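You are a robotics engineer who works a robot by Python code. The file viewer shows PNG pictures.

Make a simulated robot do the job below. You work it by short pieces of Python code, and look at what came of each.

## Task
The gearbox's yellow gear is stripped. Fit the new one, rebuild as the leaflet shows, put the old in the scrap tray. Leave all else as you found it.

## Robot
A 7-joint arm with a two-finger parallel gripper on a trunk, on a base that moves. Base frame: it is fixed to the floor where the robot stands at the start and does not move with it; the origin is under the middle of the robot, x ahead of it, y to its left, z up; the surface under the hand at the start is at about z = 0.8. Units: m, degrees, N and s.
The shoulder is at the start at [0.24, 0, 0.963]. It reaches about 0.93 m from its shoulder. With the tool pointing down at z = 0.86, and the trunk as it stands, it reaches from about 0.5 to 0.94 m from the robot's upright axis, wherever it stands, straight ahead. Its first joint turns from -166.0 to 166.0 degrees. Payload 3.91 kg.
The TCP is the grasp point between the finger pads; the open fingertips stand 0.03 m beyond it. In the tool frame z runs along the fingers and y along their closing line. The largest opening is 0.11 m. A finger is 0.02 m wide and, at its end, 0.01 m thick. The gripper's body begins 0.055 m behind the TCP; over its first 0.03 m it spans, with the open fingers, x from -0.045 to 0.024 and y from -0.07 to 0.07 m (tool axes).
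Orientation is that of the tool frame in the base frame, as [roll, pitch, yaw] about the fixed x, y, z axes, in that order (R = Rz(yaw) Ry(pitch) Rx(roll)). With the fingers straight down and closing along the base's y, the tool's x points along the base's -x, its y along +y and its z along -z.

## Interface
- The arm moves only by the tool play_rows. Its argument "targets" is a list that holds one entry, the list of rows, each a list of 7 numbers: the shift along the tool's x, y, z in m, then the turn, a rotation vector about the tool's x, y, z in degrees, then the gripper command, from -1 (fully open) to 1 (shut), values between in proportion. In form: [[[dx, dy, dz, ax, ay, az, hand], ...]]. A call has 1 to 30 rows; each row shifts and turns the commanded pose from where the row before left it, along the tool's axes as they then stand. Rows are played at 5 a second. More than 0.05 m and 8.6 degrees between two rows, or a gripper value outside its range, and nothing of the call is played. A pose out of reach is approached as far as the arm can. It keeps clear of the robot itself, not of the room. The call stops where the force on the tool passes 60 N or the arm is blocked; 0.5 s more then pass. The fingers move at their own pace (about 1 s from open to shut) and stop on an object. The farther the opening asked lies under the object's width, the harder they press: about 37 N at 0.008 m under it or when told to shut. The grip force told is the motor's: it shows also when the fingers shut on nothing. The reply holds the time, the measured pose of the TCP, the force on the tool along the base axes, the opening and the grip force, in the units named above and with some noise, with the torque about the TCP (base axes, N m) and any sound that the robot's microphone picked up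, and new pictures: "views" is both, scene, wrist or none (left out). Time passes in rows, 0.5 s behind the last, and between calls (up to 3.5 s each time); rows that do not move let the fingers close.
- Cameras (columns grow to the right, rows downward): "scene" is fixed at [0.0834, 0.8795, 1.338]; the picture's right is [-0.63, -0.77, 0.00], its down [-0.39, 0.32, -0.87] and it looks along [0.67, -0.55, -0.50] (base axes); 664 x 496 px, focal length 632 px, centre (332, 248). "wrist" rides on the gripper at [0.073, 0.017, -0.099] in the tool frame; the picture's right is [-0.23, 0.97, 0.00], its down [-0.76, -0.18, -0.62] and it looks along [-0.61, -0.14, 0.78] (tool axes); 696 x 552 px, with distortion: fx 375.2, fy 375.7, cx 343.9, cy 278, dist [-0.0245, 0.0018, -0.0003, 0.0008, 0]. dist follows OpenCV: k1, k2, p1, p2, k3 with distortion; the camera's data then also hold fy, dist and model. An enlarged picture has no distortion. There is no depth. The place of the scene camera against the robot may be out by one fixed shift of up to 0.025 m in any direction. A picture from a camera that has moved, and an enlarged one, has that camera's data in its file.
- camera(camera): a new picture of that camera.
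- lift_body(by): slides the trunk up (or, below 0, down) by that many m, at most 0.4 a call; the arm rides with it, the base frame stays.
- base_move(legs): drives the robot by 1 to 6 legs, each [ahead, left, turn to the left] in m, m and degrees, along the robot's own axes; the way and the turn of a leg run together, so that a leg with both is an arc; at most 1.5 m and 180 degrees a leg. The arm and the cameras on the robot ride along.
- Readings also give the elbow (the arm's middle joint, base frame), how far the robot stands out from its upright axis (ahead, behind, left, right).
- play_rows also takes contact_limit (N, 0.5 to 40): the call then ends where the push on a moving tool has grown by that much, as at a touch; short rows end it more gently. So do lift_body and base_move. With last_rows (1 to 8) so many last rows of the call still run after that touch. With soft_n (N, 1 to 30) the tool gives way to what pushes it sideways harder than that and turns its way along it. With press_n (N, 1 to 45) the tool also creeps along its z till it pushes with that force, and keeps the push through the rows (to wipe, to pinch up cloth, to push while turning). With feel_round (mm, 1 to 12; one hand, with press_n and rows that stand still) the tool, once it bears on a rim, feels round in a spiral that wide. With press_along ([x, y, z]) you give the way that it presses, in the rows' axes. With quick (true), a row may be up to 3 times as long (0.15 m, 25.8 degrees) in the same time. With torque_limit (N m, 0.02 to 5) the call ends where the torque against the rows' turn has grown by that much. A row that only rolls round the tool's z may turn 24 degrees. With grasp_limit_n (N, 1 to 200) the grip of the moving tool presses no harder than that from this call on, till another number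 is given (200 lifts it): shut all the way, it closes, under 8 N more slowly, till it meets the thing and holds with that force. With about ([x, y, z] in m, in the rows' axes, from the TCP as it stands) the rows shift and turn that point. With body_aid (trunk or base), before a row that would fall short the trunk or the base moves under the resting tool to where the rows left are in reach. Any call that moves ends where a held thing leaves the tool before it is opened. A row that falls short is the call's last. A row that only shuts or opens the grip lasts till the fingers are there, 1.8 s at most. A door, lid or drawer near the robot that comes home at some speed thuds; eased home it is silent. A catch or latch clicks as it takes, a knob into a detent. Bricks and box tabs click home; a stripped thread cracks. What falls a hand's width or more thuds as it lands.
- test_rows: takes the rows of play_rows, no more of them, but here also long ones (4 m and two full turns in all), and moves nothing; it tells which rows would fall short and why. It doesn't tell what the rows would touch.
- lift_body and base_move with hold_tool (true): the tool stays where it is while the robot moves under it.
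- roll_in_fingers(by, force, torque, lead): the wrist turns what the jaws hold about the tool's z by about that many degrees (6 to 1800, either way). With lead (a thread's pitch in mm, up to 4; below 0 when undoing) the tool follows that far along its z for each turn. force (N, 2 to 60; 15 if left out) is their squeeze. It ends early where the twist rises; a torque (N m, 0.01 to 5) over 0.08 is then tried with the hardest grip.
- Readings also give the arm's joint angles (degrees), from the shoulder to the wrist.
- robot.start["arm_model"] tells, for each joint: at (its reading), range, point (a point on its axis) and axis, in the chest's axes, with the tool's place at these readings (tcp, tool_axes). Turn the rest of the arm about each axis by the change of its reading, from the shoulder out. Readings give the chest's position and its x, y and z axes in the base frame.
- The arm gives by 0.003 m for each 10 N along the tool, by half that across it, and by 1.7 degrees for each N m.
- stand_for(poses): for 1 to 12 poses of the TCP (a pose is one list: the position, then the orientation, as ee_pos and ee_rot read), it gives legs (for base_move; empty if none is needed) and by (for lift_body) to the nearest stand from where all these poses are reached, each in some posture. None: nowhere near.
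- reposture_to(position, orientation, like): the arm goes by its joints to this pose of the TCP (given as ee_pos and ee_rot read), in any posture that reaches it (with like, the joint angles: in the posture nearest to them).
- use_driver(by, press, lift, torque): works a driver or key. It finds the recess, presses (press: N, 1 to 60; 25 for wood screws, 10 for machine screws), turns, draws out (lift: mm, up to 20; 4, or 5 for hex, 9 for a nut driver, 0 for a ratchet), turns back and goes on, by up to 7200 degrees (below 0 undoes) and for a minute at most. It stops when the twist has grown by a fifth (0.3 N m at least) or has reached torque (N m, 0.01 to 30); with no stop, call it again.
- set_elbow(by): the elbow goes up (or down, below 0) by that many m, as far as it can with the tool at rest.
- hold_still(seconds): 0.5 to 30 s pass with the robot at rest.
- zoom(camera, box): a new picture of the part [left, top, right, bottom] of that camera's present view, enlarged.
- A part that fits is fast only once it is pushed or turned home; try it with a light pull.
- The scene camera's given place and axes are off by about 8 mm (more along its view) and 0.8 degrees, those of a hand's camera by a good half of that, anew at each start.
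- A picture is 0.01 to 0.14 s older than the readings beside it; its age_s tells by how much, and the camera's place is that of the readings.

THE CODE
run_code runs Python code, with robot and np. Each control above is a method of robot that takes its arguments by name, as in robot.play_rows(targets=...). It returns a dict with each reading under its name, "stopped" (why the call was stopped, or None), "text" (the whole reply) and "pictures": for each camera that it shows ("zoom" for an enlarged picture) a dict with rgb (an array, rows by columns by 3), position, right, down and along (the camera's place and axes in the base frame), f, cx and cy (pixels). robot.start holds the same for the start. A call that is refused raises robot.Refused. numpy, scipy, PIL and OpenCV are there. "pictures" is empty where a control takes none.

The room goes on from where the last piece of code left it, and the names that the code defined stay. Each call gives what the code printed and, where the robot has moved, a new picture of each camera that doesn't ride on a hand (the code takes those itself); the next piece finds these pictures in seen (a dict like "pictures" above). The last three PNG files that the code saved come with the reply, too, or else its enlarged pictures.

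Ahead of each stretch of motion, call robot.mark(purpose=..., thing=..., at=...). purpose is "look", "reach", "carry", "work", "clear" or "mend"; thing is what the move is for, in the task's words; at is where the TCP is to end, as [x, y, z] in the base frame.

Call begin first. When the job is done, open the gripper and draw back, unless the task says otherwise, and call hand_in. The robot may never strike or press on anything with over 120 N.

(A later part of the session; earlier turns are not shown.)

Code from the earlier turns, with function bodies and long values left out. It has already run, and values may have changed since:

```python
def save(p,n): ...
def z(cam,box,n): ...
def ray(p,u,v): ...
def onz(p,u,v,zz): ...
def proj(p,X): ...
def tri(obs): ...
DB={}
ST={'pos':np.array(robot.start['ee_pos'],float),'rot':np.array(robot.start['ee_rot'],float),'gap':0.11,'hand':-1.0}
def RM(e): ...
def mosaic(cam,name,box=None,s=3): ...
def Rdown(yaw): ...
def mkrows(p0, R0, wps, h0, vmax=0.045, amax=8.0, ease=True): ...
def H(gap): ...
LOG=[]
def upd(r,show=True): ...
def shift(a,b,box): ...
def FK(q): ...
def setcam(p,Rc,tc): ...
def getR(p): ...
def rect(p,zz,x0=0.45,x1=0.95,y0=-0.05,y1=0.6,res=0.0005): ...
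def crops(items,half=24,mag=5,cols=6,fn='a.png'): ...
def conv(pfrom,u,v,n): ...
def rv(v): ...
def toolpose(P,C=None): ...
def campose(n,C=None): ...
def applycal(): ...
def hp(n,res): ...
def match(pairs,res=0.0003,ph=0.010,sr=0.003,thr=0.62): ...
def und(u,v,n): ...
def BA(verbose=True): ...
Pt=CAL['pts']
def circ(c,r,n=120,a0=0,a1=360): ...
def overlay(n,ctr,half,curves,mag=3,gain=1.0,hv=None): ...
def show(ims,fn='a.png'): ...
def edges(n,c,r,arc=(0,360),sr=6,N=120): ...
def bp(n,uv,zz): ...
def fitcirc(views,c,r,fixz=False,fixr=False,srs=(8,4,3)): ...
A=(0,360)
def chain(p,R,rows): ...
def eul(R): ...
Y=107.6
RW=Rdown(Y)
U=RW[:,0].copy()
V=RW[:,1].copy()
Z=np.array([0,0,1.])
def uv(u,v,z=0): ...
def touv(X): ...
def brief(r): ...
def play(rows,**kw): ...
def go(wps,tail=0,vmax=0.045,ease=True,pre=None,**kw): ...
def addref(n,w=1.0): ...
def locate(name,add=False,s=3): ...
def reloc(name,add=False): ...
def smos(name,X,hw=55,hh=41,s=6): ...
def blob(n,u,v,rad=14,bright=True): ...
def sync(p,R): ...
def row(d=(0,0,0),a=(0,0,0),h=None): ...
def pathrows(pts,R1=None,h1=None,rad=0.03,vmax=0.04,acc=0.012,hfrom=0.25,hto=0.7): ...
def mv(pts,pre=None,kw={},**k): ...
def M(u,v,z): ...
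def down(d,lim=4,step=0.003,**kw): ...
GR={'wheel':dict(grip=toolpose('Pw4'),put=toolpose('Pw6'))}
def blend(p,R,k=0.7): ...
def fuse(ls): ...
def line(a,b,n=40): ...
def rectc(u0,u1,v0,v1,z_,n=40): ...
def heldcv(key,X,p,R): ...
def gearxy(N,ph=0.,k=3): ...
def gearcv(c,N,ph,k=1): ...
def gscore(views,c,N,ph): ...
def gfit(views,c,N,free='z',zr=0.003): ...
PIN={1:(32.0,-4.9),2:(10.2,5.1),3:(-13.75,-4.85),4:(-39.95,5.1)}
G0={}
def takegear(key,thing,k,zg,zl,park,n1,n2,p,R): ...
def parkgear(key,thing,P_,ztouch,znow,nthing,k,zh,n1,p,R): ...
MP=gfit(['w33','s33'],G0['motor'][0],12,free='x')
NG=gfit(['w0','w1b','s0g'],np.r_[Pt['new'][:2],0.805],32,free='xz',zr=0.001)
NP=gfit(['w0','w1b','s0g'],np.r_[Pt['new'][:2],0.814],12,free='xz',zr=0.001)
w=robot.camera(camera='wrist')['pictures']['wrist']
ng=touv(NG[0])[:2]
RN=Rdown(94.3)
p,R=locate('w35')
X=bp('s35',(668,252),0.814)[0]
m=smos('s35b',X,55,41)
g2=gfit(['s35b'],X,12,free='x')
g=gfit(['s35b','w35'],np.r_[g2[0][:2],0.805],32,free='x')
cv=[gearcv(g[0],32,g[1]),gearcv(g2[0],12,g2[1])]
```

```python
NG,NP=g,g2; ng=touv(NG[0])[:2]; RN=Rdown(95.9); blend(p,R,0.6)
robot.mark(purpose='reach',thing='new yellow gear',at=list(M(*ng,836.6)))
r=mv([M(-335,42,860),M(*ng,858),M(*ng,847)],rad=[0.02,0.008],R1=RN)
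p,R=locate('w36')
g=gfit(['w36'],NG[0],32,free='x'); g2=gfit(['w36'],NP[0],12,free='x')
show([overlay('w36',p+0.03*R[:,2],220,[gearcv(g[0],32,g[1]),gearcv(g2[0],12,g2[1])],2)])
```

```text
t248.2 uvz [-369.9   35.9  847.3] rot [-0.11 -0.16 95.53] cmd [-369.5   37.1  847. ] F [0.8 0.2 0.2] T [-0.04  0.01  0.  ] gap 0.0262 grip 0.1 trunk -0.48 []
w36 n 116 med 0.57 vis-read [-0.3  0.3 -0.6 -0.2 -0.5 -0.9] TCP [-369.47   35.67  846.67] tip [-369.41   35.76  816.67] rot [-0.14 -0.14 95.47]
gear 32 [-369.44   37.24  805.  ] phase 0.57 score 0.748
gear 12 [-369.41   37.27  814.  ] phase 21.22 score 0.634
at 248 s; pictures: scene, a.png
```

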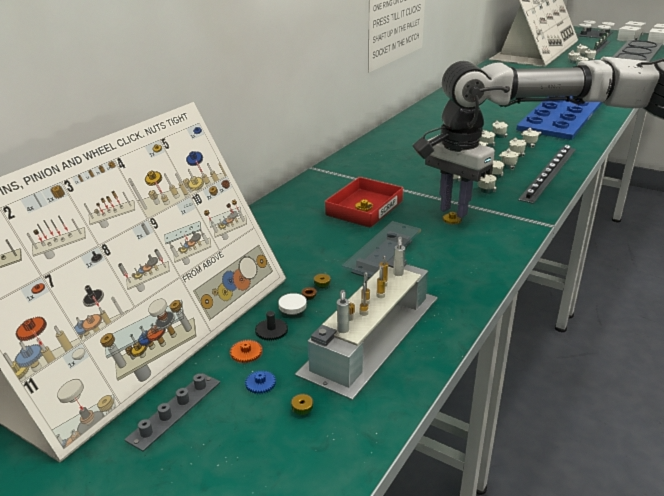

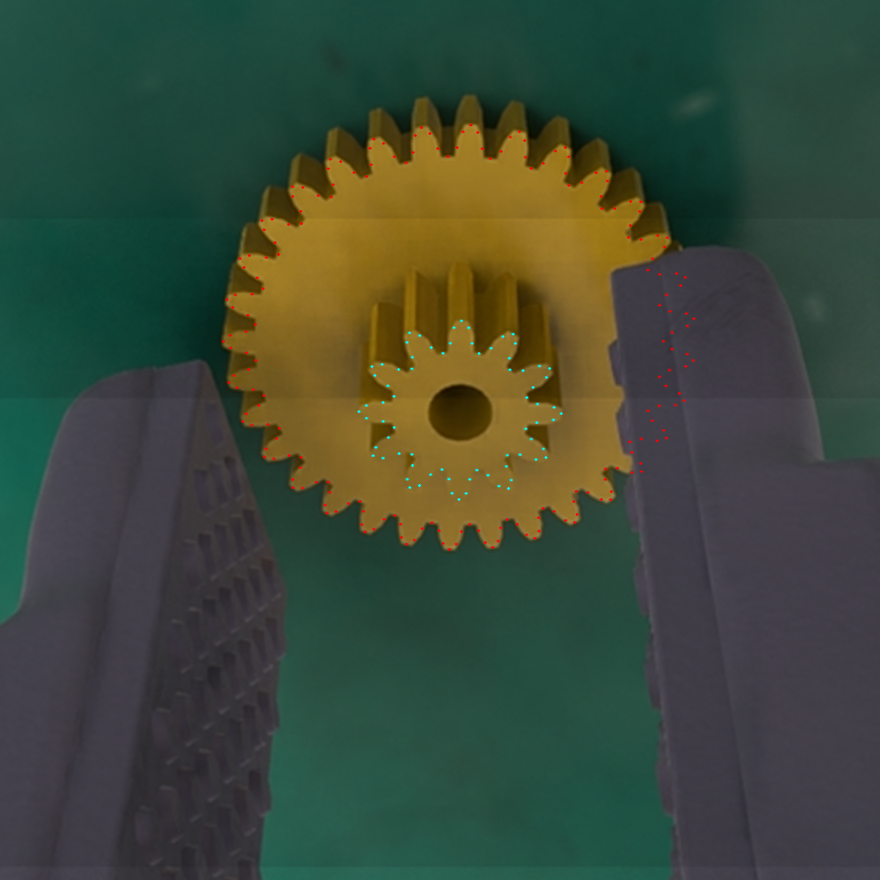

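```python
blend(p,R,0.7); ng=touv(g[0])[:2]; RN=Rdown(96.1)
r=play(mkrows(ST['cp'],ST['cR'],[(M(*ng,836.8),RN,H(0.021))],0,vmax=0.005)+[row(h=1),row(h=1)])
p,R=locate('w37')
g=gfit(['w37'],g[0],32,free='x'); INH=R.T@(g[0]-p); print('in tool',INH*1000,'rel phase',(g[1]-eul(R)[2])%11.25)
assert 0.008<r['finger_gap']<0.0145
blend(p,R,0.5)
robot.mark(purpose='carry',thing='new yellow gear',at=list(M(*PIN[1],907.6)))
r=mv([M(*ng,880),M(-200,20,966),M(*PIN[1],966),M(*PIN[1],951)],rad=[0.03,0.06,0.012],vmax=0.045)
p,R=locate('w38'); m=smos('s38',M(*PIN[1],905),55,45)
g=gfit(['w38','s38'],p+R@INH,32,free='xz',zr=0.0006); print('in tool',R.T@(g[0]-p)*1000)
b=fitcirc([('w38',A)],g[0]+0.009*Z,0.0022,fixz=True,srs=(5,2)); print('bore',touv(b))
cv=[gearcv(g[0],32,g[1]),circ(b[:3],b[3],20),np.array([M(*PIN[j],904.9) for j in PIN])]
show([overlay('s38',M(*PIN[1],905),180,cv,2.4),overlay('w38',p+0.04*R[:,2],250,cv,1.7)])
```

```text
t250.1 uvz [-371.2   38.   837.6] rot [ 0.18  0.26 96.02] cmd [-369.4   37.2  836.8] F [-0.1  0.   0.3] T [0. 0. 0.] gap 0.01 grip 37.1 trunk -0.48 []
w37 n 89 med 0.55 vis-read [-0.3  0.9 -0.7  0.6 -0.1  0. ] TCP [-370.2    38.05  836.9 ] tip [-370.3    37.94  806.9 ] rot [ 0.17  0.23 96.03]
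gear 32 [-369.28   37.33  805.  ] phase 9.68 score 0.296
in tool [ 0.8803 -0.7909 31.9007] rel phase 3.6532856653187338
t253.6 uvz [ 30.8  -5.7 950.7] rot [ -0.17  -0.14 107.74] cmd [ 32.   -4.9 951. ] F [-0.1  0.3  0.1] T [ 0.05 -0.    0.04] gap 0.01 grip 37.4 trunk -0.48 []
w38 n 249 med 0.25 vis-read [-0.2  0.  -0.4  0.1 -0.9  1.3] TCP [ 30.93  -5.81 950.35] tip [ 31.    -5.69 920.35] rot [ -0.22  -0.13 107.82]
gear 32 [ 31.97  -6.48 919.1 ] phase 10.2 score 0.255
in tool [ 0.9752 -0.7863 31.2435]
circle [564.0358 437.6047 928.104    2.2072] med 0.01556671082387096
bore [ 31.6513  -5.6484 928.104 ]
at 254 s; pictures: scene, a.png
```

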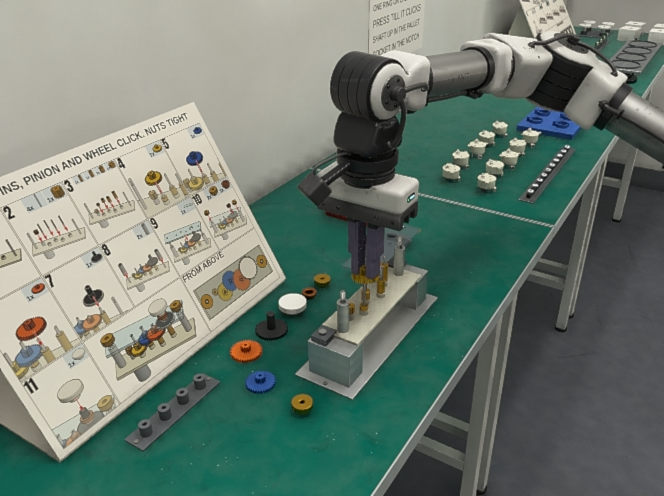

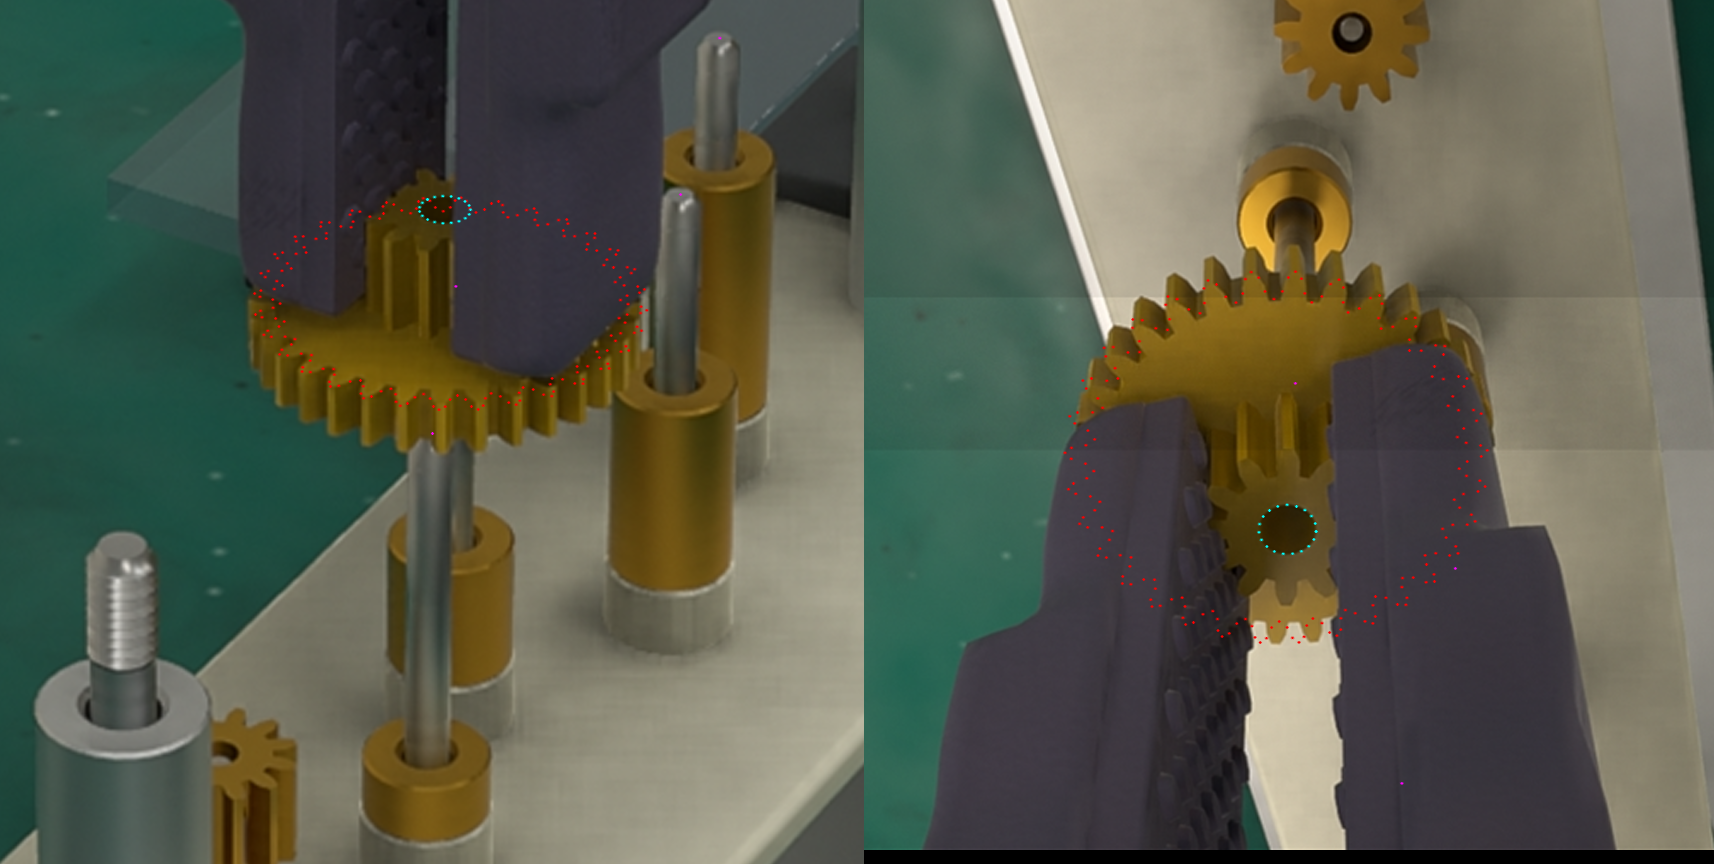

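```python
def inhand(wn,sn,N,zt_guess,bore=True):
    p,R=toolpose(DB[wn]['P']); c=p+R@np.array([0,0,zt_guess])
    if bore:
        q=blob(wn,*proj(DB[wn],c+0.009*Z),rad=30,bright=False); b=fitcirc([(wn,A)],bp(wn,q,c[2]+0.009)[0],0.0022,fixz=True,srs=(5,2)); c=b[:3]-0.009*Z; print('bore in tool',R.T@(b[:3]-p)*1000)
    g=gfit([wn,sn],c,N,free='xz',zr=0.0003); print('gear in tool',R.T@(g[0]-p)*1000,'rel phase',(g[1]-eul(R)[2])%(360/N))
    cv=[gearcv(g[0],N,g[1]),circ(c+0.009*Z,0.0022,20)]
    show([overlay(sn,g[0],110,cv,4,1.3),overlay(wn,g[0],180,cv,2.5,1.3)])
    return c,g
c,g=inhand('w38','s38',32,0.0316)
def meshphase(cg,N,cp_,php,s=0.5):
    th=np.degrees(np.arctan2(*(cp_-cg)[1::-1])); fp=(th+180-php)/30; return (th-(s-fp)*360/N)%(360/N)
print(meshphase(M(*PIN[1],0),32,MP[0],MP[1]))
```

```text
circle [564.0586 437.3853 927.7485   2.2105] med 0.005372152569436701
bore in tool [ 0.4545  0.0323 22.601 ]
gear 32 [ 31.84  -5.79 919.18] phase 1.5 score 0.304
gear in tool [ 0.8407 -0.0991 31.1739] rel phase 6.182473652973044
2.935902449903665
at 254 s; pictures: a.png
```

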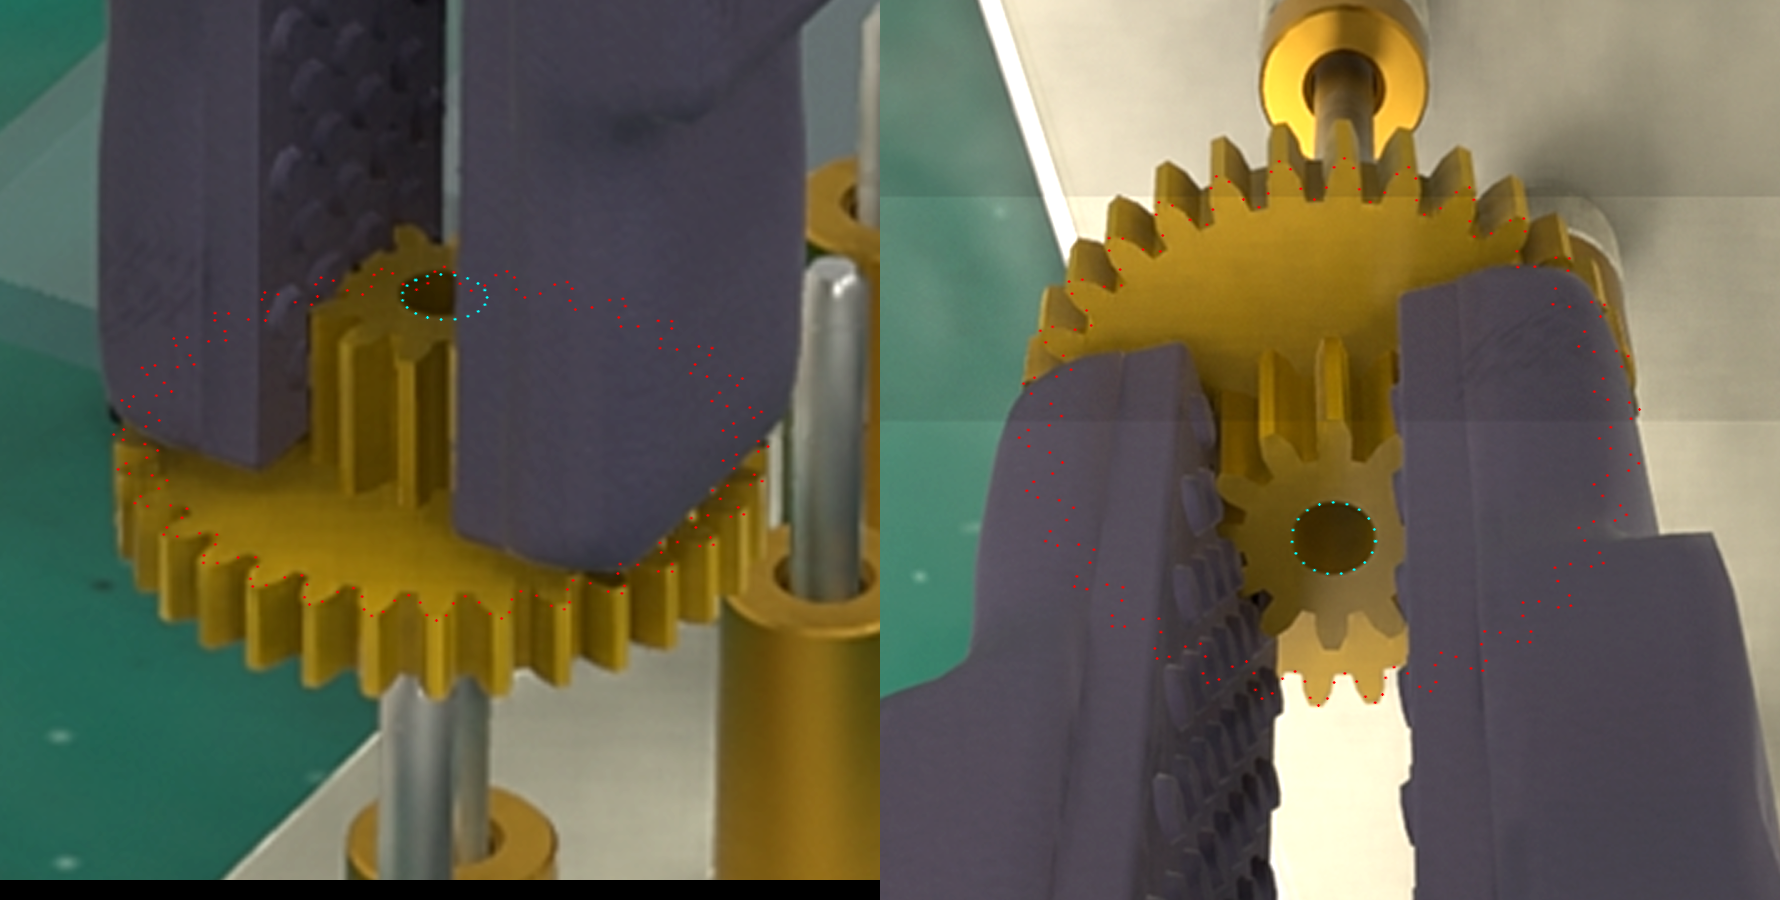

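```python
CNT=[38]
def look(add=False):
    CNT[0]+=1; n=f'w{CNT[0]}'; ST['vis']=locate(n,add); ST['wn']=n; return ST['vis']
def aimpt(X,inh,Rt): return X-Rt@inh
def align(X,inh,Rt,k=0.7,**kw):
    blend(*ST['vis'],k); r=play(mkrows(ST['cp'],ST['cR'],[(aimpt(X,inh,Rt),Rt,ST['hand'])],0,vmax=0.004),**kw)
    p,R=look(); e=touv(p+R@inh)-touv(X); print('ERR mm',e.round(2)); return e
def view(X,half=170,cv=[],dz=0.035):
    n='s'+ST['wn'][1:]; smos(n,X,55,45); p,R=ST['vis']
    show([overlay(n,X,half,cv,430/half),overlay(ST['wn'],p+dz*R[:,2],270,cv,1.6)])
ST['vis']=(p,R); PIN[1]=(32.05,-4.88)
INH=np.array([0.00075,-0.00005,0.0363]); RT=Rdown(108.6)
e=align(M(*PIN[1],906.2),INH,RT)
view(M(*PIN[1],900))
```

```text
t254.8 uvz [ 31.3  -5.  944.1] rot [  0.01  -0.05 108.61] cmd [ 31.3  -4.8 942.5] F [-0.4 -0.3 -0.4] T [ 0.   -0.01 -0.01] gap 0.01 grip 36.8 trunk -0.48 []
w39 n 233 med 0.28 vis-read [ 0.6 -0.7 -0.7  0.5 -1.3 -0.4] TCP [ 30.43  -4.66 943.4 ] tip [ 30.46  -4.63 913.4 ] rot [ -0.07  -0.05 108.58]
ERR mm [-0.84  0.2   0.9 ]
at 255 s; pictures: scene, a.png
```

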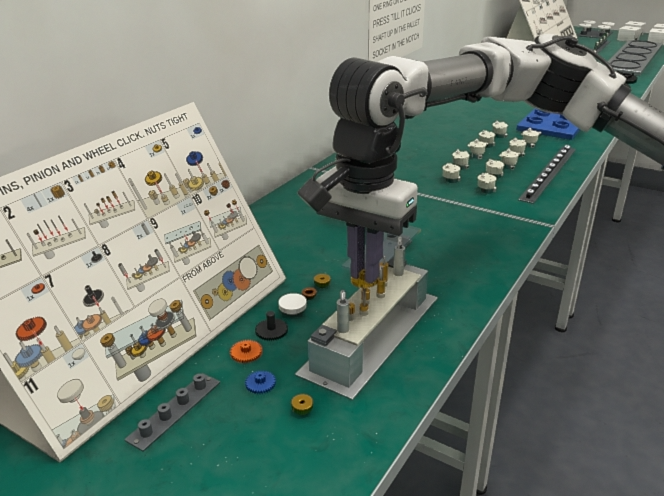

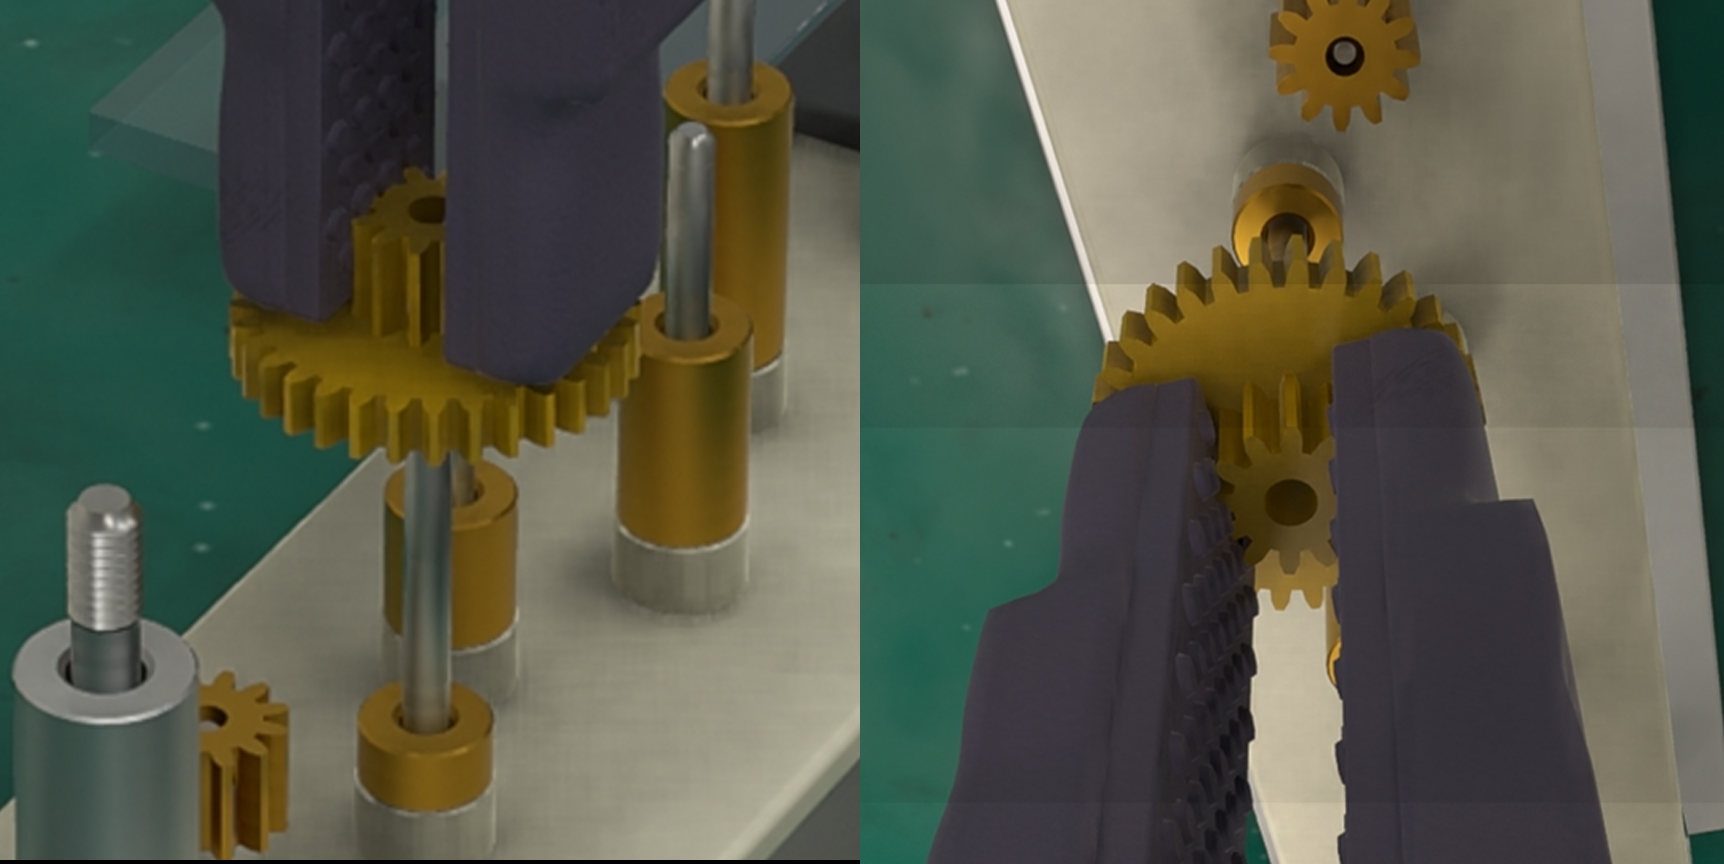

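```python
def insert(e,first,total,lim=5,step=0.004,k=0.9):
    p,R=ST['vis']; sync(p,R); d=R.T@(-k*(e[0]*U+e[1]*V)/1000-first*Z); dn=R.T@-Z
    rest=total-first-0.003; n=max(1,int(np.ceil(rest/step)))
    return play([row(d)]+[row(dn*0.0015)]*2+[row(dn*rest/n)]*n,contact_limit=lim)
r=insert(e,0.001,0.0385)
p,R=look(); print('bottom',touv(p+R@INH))
view(M(*PIN[1],885))
```

```text
t257.6 uvz [ 32.2  -4.9 907.3] rot [ -0.09  -0.02 108.59] cmd [ 31.2  -4.8 904.9] F [-1.   0.6  4. ] T [-0.01 -0.    0.  ] gap 0.01 grip 36.9 trunk -0.48 []
w40 n 172 med 0.35 vis-read [ 0.1 -0.6 -0.2  1.5 -1.4 -0.5] TCP [ 31.59  -4.97 907.14] tip [ 31.63  -4.87 877.14] rot [ -0.19  -0.08 108.56]
bottom [ 32.3891  -4.9088 870.8401]
at 258 s; pictures: scene, a.png
```

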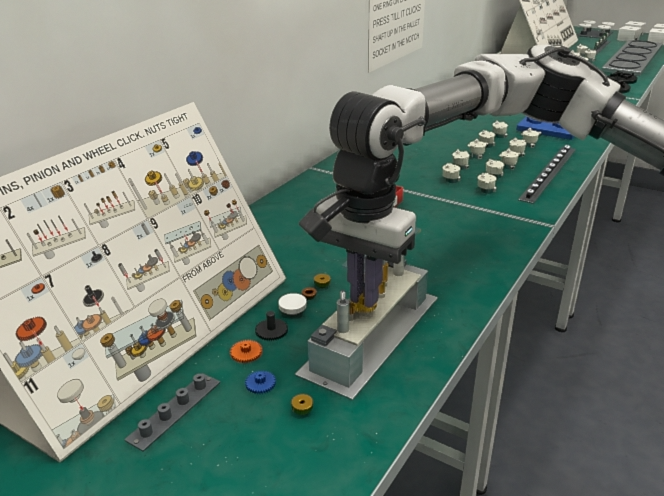

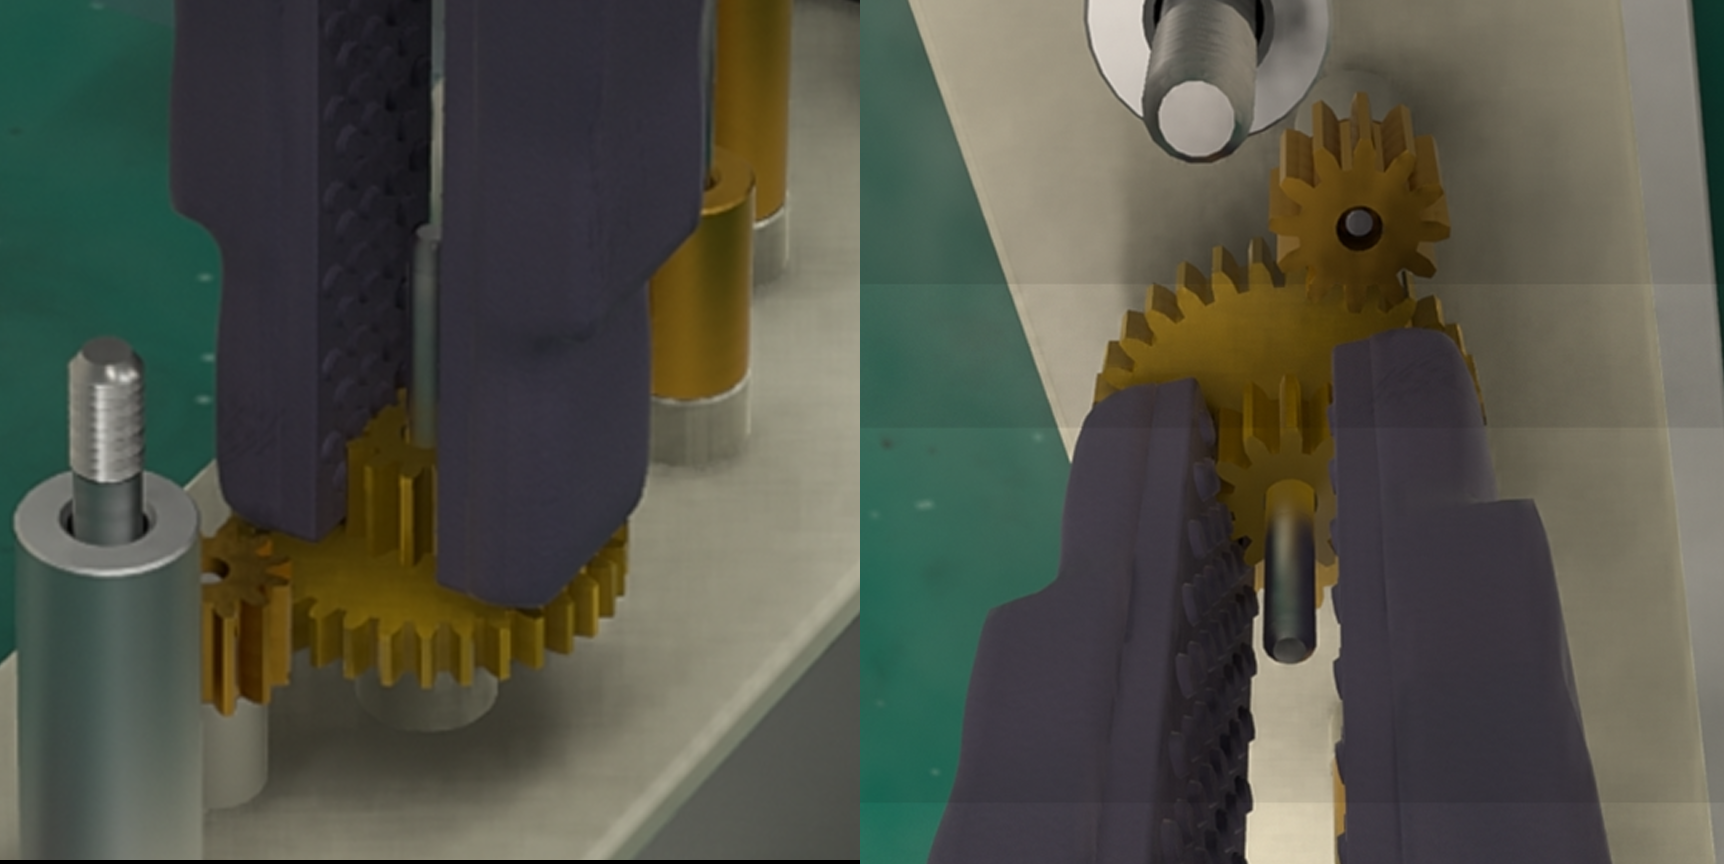

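```python
def findgear(key,N):
    X=GR[key]['put'][0].copy(); X[2]=0.805; smos('sf',X,55,41); g=gfit(['sf'],X,N,free='x'); assert gscore(['sf'],g[0],N,g[1])>0.25; return g
g=findgear('blue',36); bl=touv(g[0])[:2]
robot.mark(purpose='clear',thing='new yellow gear',at=list(M(*PIN[1],945)))
r=play([row((0,0,-0.002),h=H(0.026)),row(h=H(0.026))])
robot.mark(purpose='reach',thing='blue gear',at=list(M(*bl,836.8)))
r=mv([M(31.5,-4.9,964),M(*bl,964),M(*bl,847)],rad=[0.02,0.05])
p,R=look()
m=smos('sY',M(*PIN[1],885),55,41)
GY=gfit(['sY'],M(*PIN[1],875.8),32); GYP=gfit(['sY'],M(*PIN[1],884.8),12)
g=gfit([ST['wn']],g[0],36,free='x')
show([overlay('sY',M(*PIN[1],882),140,[gearcv(GYP[0],12,GYP[1])],3),overlay(ST['wn'],p+0.03*R[:,2],220,[gearcv(g[0],36,g[1])],2)])
```

```text
gear 36 [159.13  70.95 805.  ] phase 2.56 score 0.805
t258.4 uvz [ 32.1  -4.8 907.4] rot [  0.3    0.27 108.59] cmd [ 31.2  -4.8 906.9] F [-0.4  0.2 -0.3] T [-0.02 -0.01 -0.01] gap 0.0259 grip 0.0 trunk -0.48 []
t261.0 uvz [159.8  70.5 846.7] rot [  0.32  -0.03 107.62] cmd [159.1  70.9 847. ] F [-0.1 -0.6 -0.9] T [0.03 0.02 0.02] gap 0.0259 grip 0.0 trunk -0.48 []
w41 n 78 med 0.5 vis-read [ 0.5 -0.4 -0.7 -0.5  0.6 -0.7] TCP [159.26  70.78 845.96] tip [159.26  70.59 815.96] rot [  0.36  -0.01 107.58]
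gear 32 [ 32.05  -4.88 875.64] phase 2.08 score 0.579
gear 12 [ 32.05  -4.88 884.66] phase 3.82 score 0.654
gear 36 [159.11  71.   805.  ] phase 2.57 score 0.666
at 261 s; pictures: scene, a.png
```

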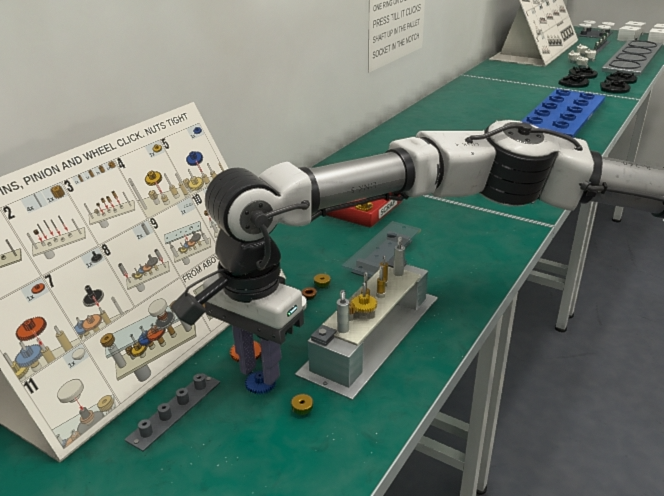

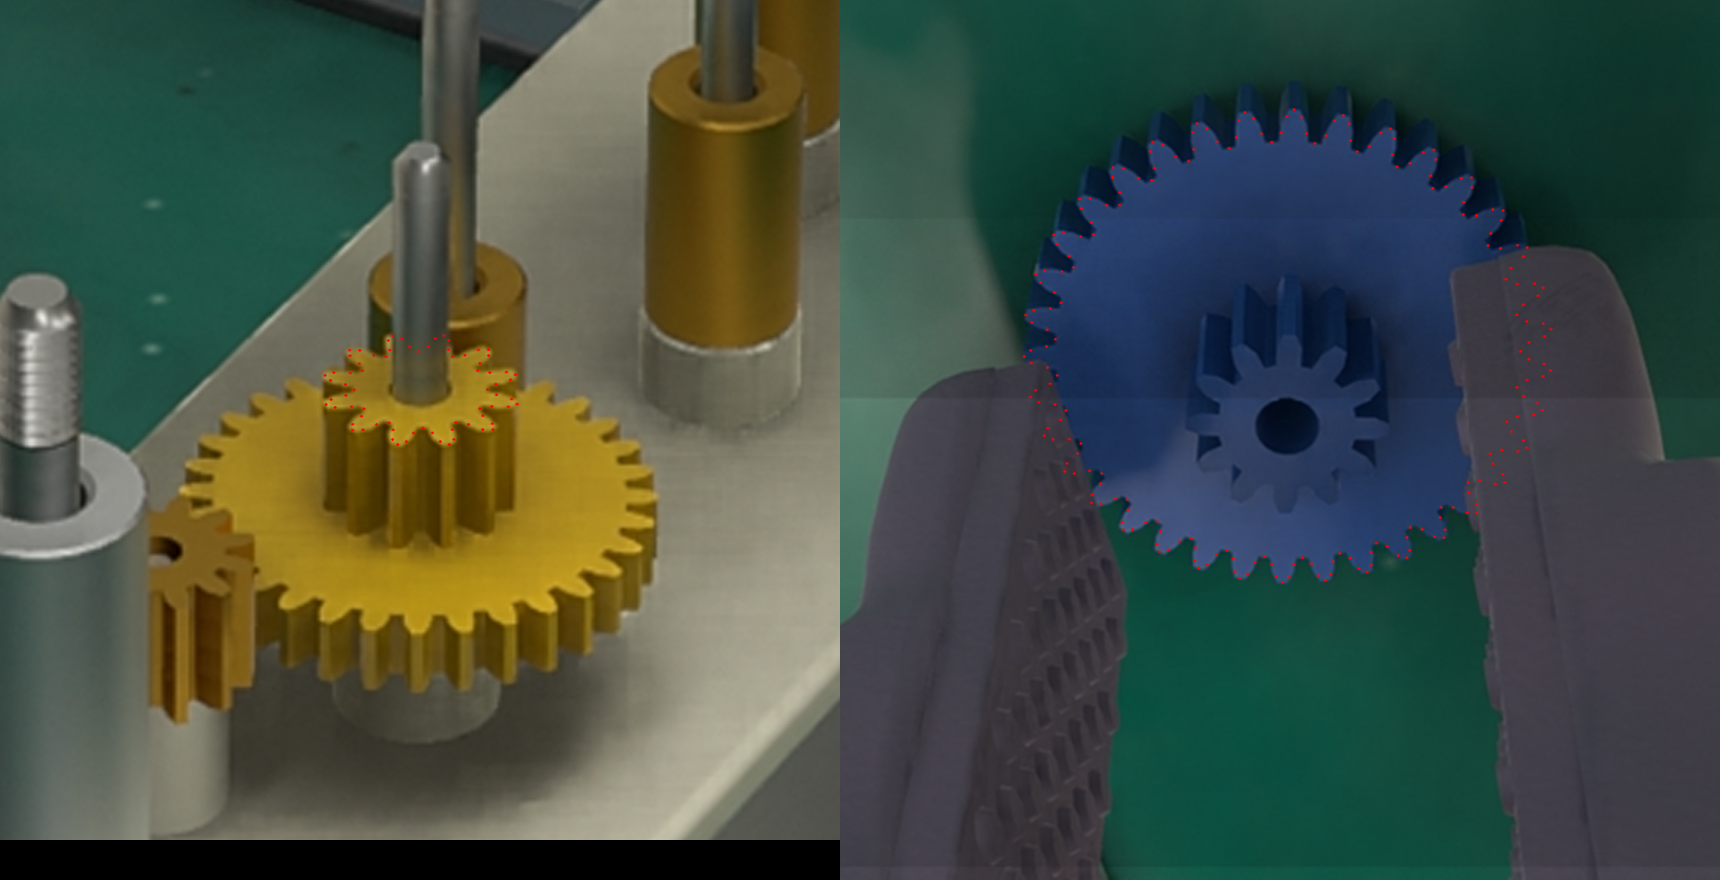

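```python
def wrap(a,p_): return (a+p_/2)%p_-p_/2
def fetchgear(g,N,thing,k,prevP,zg,zseat,bore=True):
    blend(*ST['vis'],0.7); q=touv(g[0])[:2]
    r=play(mkrows(ST['cp'],ST['cR'],[(M(*q,zg),RW,H(0.021))],0,vmax=0.005)+[row(h=1),row(h=1)])
    assert 0.008<r['finger_gap']<0.0145
    want=meshphase(M(*PIN[k],0),N,*prevP); RT=Rdown(Y+wrap(want-g[1],360/N)); print('want',want,eul(RT))
    blend(*fuse([r]),0.4)
    robot.mark(purpose='carry',thing=thing,at=list(M(*PIN[k],zseat+zg-800)))
    r=mv([M(*q,966),M(*PIN[k],966),M(*PIN[k],904.9+zg-800+6)],rad=[0.05,0.015],R1=RT)
    p,R=look(); sn='s'+ST['wn'][1:]; smos(sn,M(*PIN[k],910),55,41)
    c,g=inhand(ST['wn'],sn,N,(zg-805)/1000,bore)
    return c,g,RT,want
c,g,RT,want=fetchgear(g,36,'blue gear',2,GYP,836.8,877.8)
```

```text
t262.8 uvz [160.1  70.6 837.3] rot [  0.06   0.42 107.66] cmd [159.1  71.  836.8] F [-0.3  0.1  0.3] T [-0.03  0.01 -0.01] gap 0.0099 grip 37.4 trunk -0.48 []
want 9.926422867704275 [  0.     0.   104.95]
t265.4 uvz [ 10.    6.  947.4] rot [  0.1    0.21 105.08] cmd [ 10.2   5.1 947.7] F [-0.6 -0.9 -0.5] T [-0.02  0.03  0.04] gap 0.0099 grip 36.9 trunk -0.48 []
w42 n 267 med 0.23 vis-read [ 0.2  0.3 -0.2  1.1 -1.2  0.5] TCP [ 10.25   6.31 947.26] tip [ 10.16   6.29 917.26] rot [  0.02   0.17 105.1 ]
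circle [582.025  420.3492 924.4582   2.1958] med 0.00990769029977261
bore in tool [-0.4145  0.0036 22.8012]
gear 36 [  9.84   6.22 915.6 ] phase 0.33 score 0.331
gear in tool [-0.313  -0.0621 31.6604] rel phase 5.225985054962237
at 265 s; pictures: scene, a.png
```

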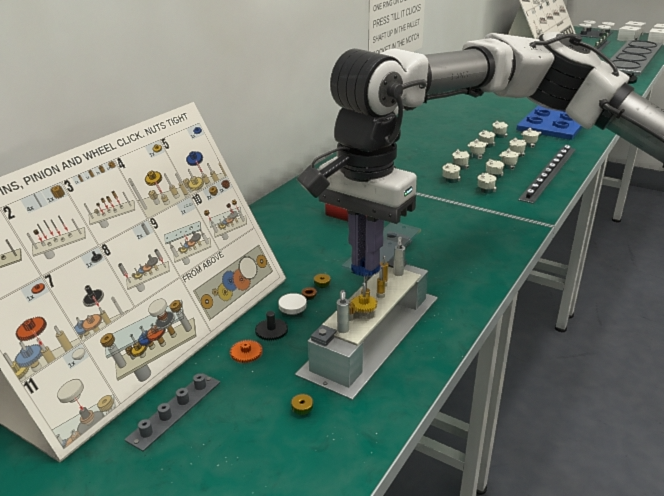

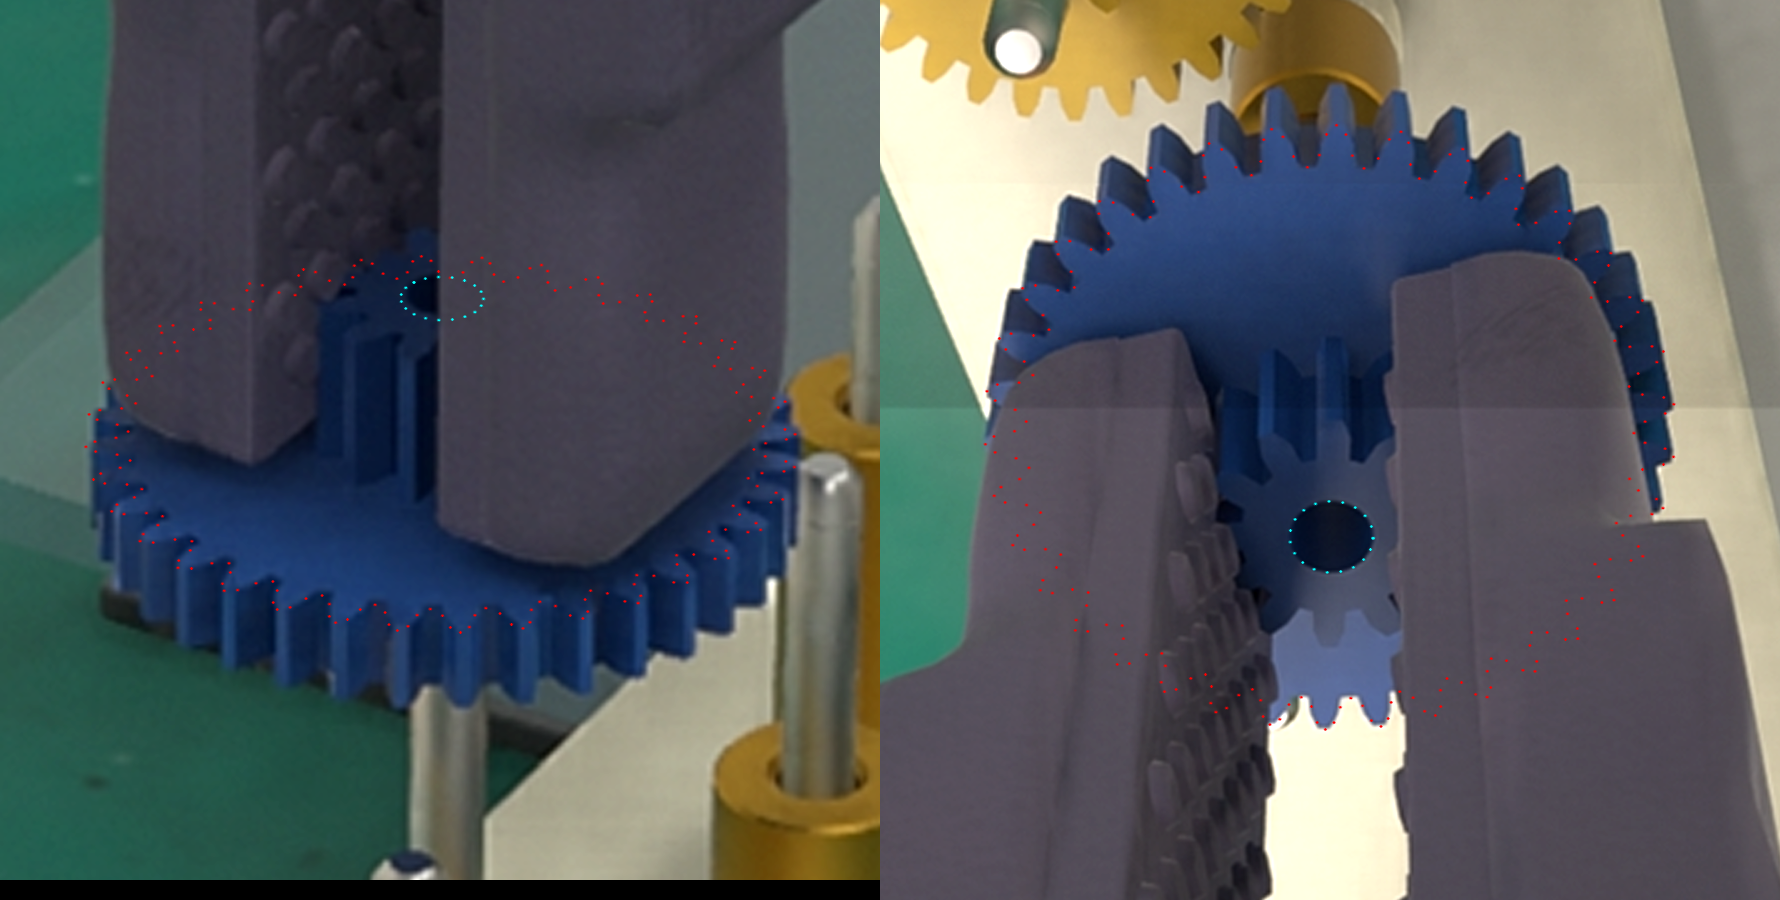

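```python
def seatgear(k,g,RT,zseat):
    p,R=ST['vis']; inh=R.T@(g[0]-p)+[0,0,0.005]
    e=align(M(*PIN[k],906.3),inh,RT)
    if np.hypot(e[0],e[1])>1.1: e=align(M(*PIN[k],906.0),inh,RT,k=0.9)
    p,R=ST['vis']; zb=(p+R@inh)[2]
    r=insert(e,max(0.0003,zb-0.9058),zb-zseat/1000+0.0015)
    p,R=look(); print('bottom',touv(p+R@inh),'want',zseat)
    view(M(*PIN[k],zseat+12)); return inh
INH=seatgear(2,g,RT,877.8)
```

```text
t266.7 uvz [ 11.2   3.6 944.6] rot [  0.     0.1  104.63] cmd [ 10.5   5.2 943. ] F [-0.   0.1  0.1] T [0.04 0.02 0.  ] gap 0.0099 grip 37.0 trunk -0.48 []
w43 n 271 med 0.26 vis-read [ 0.7 -0.3 -0.9  0.2 -0.5 -0.1] TCP [ 10.75   4.16 943.74] tip [ 10.7    4.17 913.74] rot [ -0.03   0.09 104.62]
ERR mm [ 0.18 -1.    0.78]
t269.5 uvz [ 11.5   4.5 915.7] rot [ -0.03   0.11 104.67] cmd [ 11.5   4.5 915.7] F [-0.1  0.1  1. ] T [ 0.01 -0.03  0.01] gap 0.0099 grip 36.7 trunk -0.48 ["stopped in row 10: the force on the tool changed by as much as was asked; the commanded pose now lies on the row's line, as far along as the tool got"]
w44 n 200 med 0.29 vis-read [ 0.6 -0.3 -0.9 -0.3  0.  -0.8] TCP [ 11.01   5.05 914.77] tip [ 10.94   5.06 884.77] rot [ -0.02   0.12 104.62]
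bottom [ 10.6175   4.9798 878.1075] want 877.8
at 270 s; pictures: scene, a.png
```

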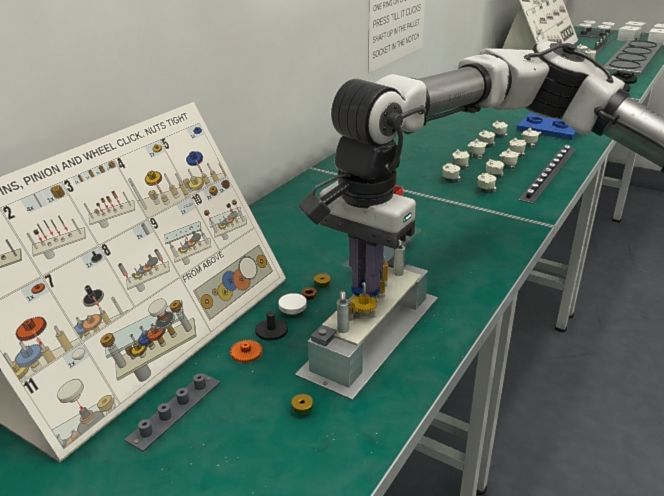

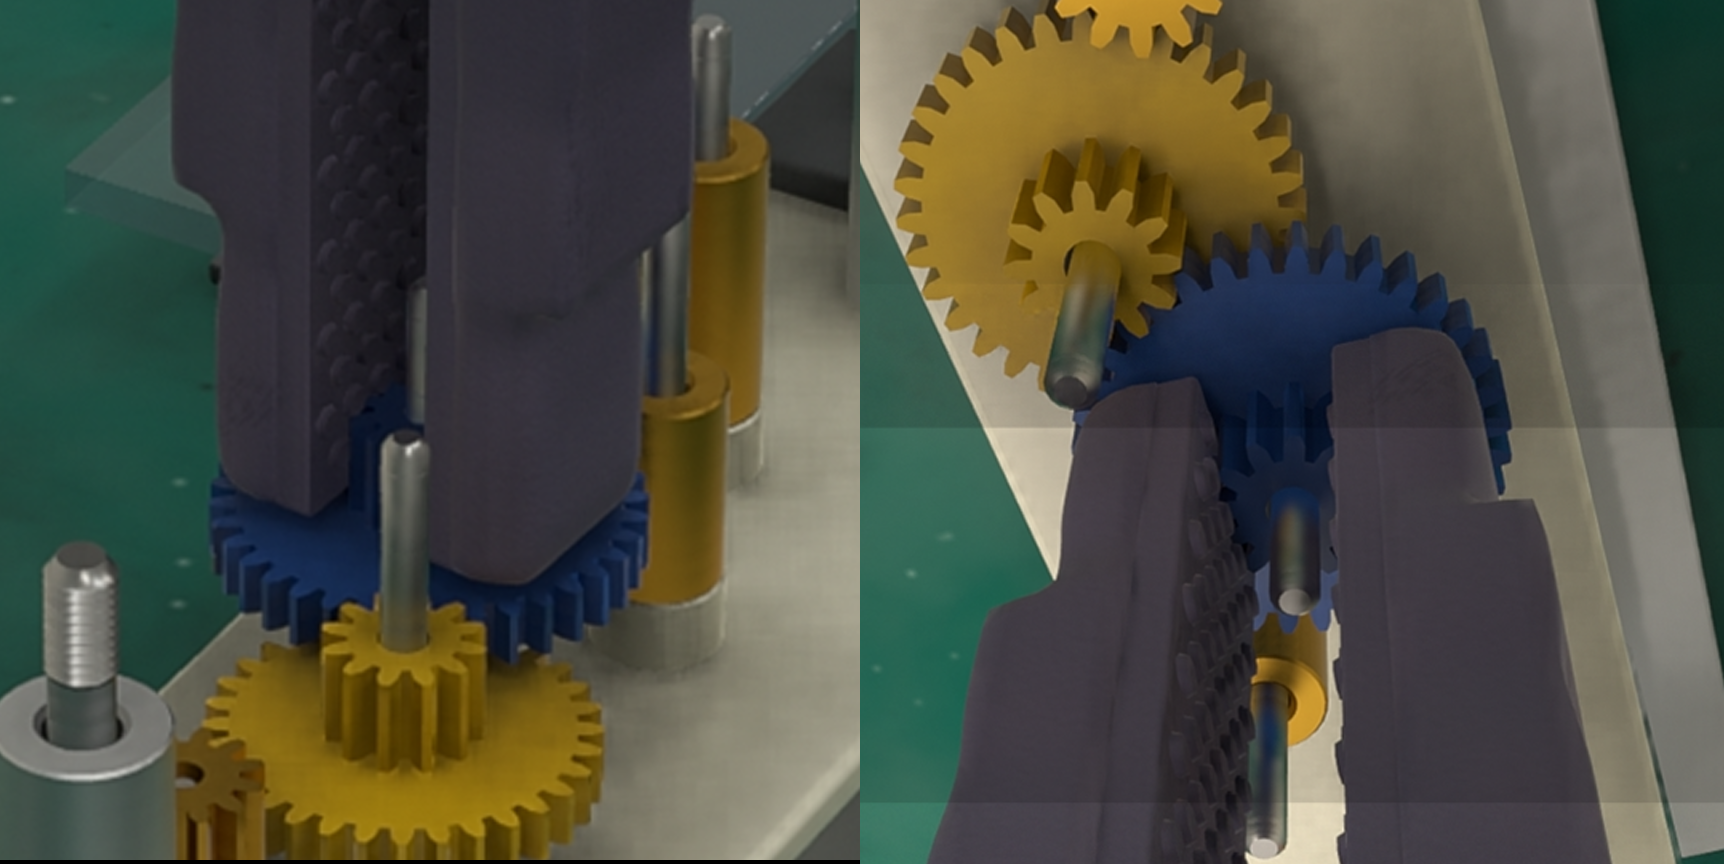

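```python
def nextgear(thing,k,Nk,ztop,key,N,nthing,zh):
    g=findgear(key,N); q=touv(g[0])[:2]; p,R=ST['vis']; here=touv(p)[:2]
    pre=max(0,LOG[-1]['force'][2]-1)*0.0005; sync(p-pre*Z,R)
    robot.mark(purpose='clear',thing=thing,at=list(M(*here,945)))
    r=play([row((0,0,-pre),h=H(0.026))]+([row(h=H(0.026))] if pre>0 else []))
    robot.mark(purpose='reach',thing=nthing,at=list(M(*q,zh-10)))
    r=mv([M(*here,962),M(*q,962),M(*q,zh)],rad=[0.02,0.05])
    p,R=look()
    m=smos('sY',M(*PIN[k],ztop+8),55,41)
    gfit(['sY'],M(*PIN[k],ztop),Nk); GP=gfit(['sY'],M(*PIN[k],ztop+9),12)
    g=gfit([ST['wn']],g[0],N,free='x')
    show([overlay('sY',M(*PIN[k],ztop+5),150,[gearcv(GP[0],12,GP[1])],2.9),overlay(ST['wn'],p+0.035*R[:,2],240,[gearcv(g[0],N,g[1])],1.8)])
    return g,GP
g,GBP=nextgear('blue gear',2,36,882.8,'orange',40,'orange gear',847)
```

```text
gear 40 [121.78 124.01 805.  ] phase 4.05 score 0.805
t270.3 uvz [ 11.5   4.5 915.7] rot [ -0.03   0.11 104.67] cmd [ 11.    5.  914.8] F [-0.1 -0.3  0. ] T [ 0.05 -0.    0.  ] gap 0.0258 grip 0.1 trunk -0.48 []
t273.0 uvz [122.9 122.8 848.3] rot [ -0.07  -0.02 107.91] cmd [121.8 124.  847. ] F [0.1 0.1 0.5] T [ 0.01 -0.03 -0.01] gap 0.0258 grip 0.0 trunk -0.48 []
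w45 n 23 med 0.94 vis-read [-0.3 -0.5 -0.7  0.2  0.1 -1.1] TCP [122.48 122.35 847.65] tip [122.5  122.39 817.65] rot [ -0.07  -0.03 107.84]
gear 36 [ 10.2    5.1  882.63] phase 9.59 score 0.623
gear 12 [ 10.2    5.1  891.64] phase 29.83 score 0.546
gear 40 [121.77 123.94 805.  ] phase 4.03 score 0.653
at 273 s; pictures: scene, a.png
```

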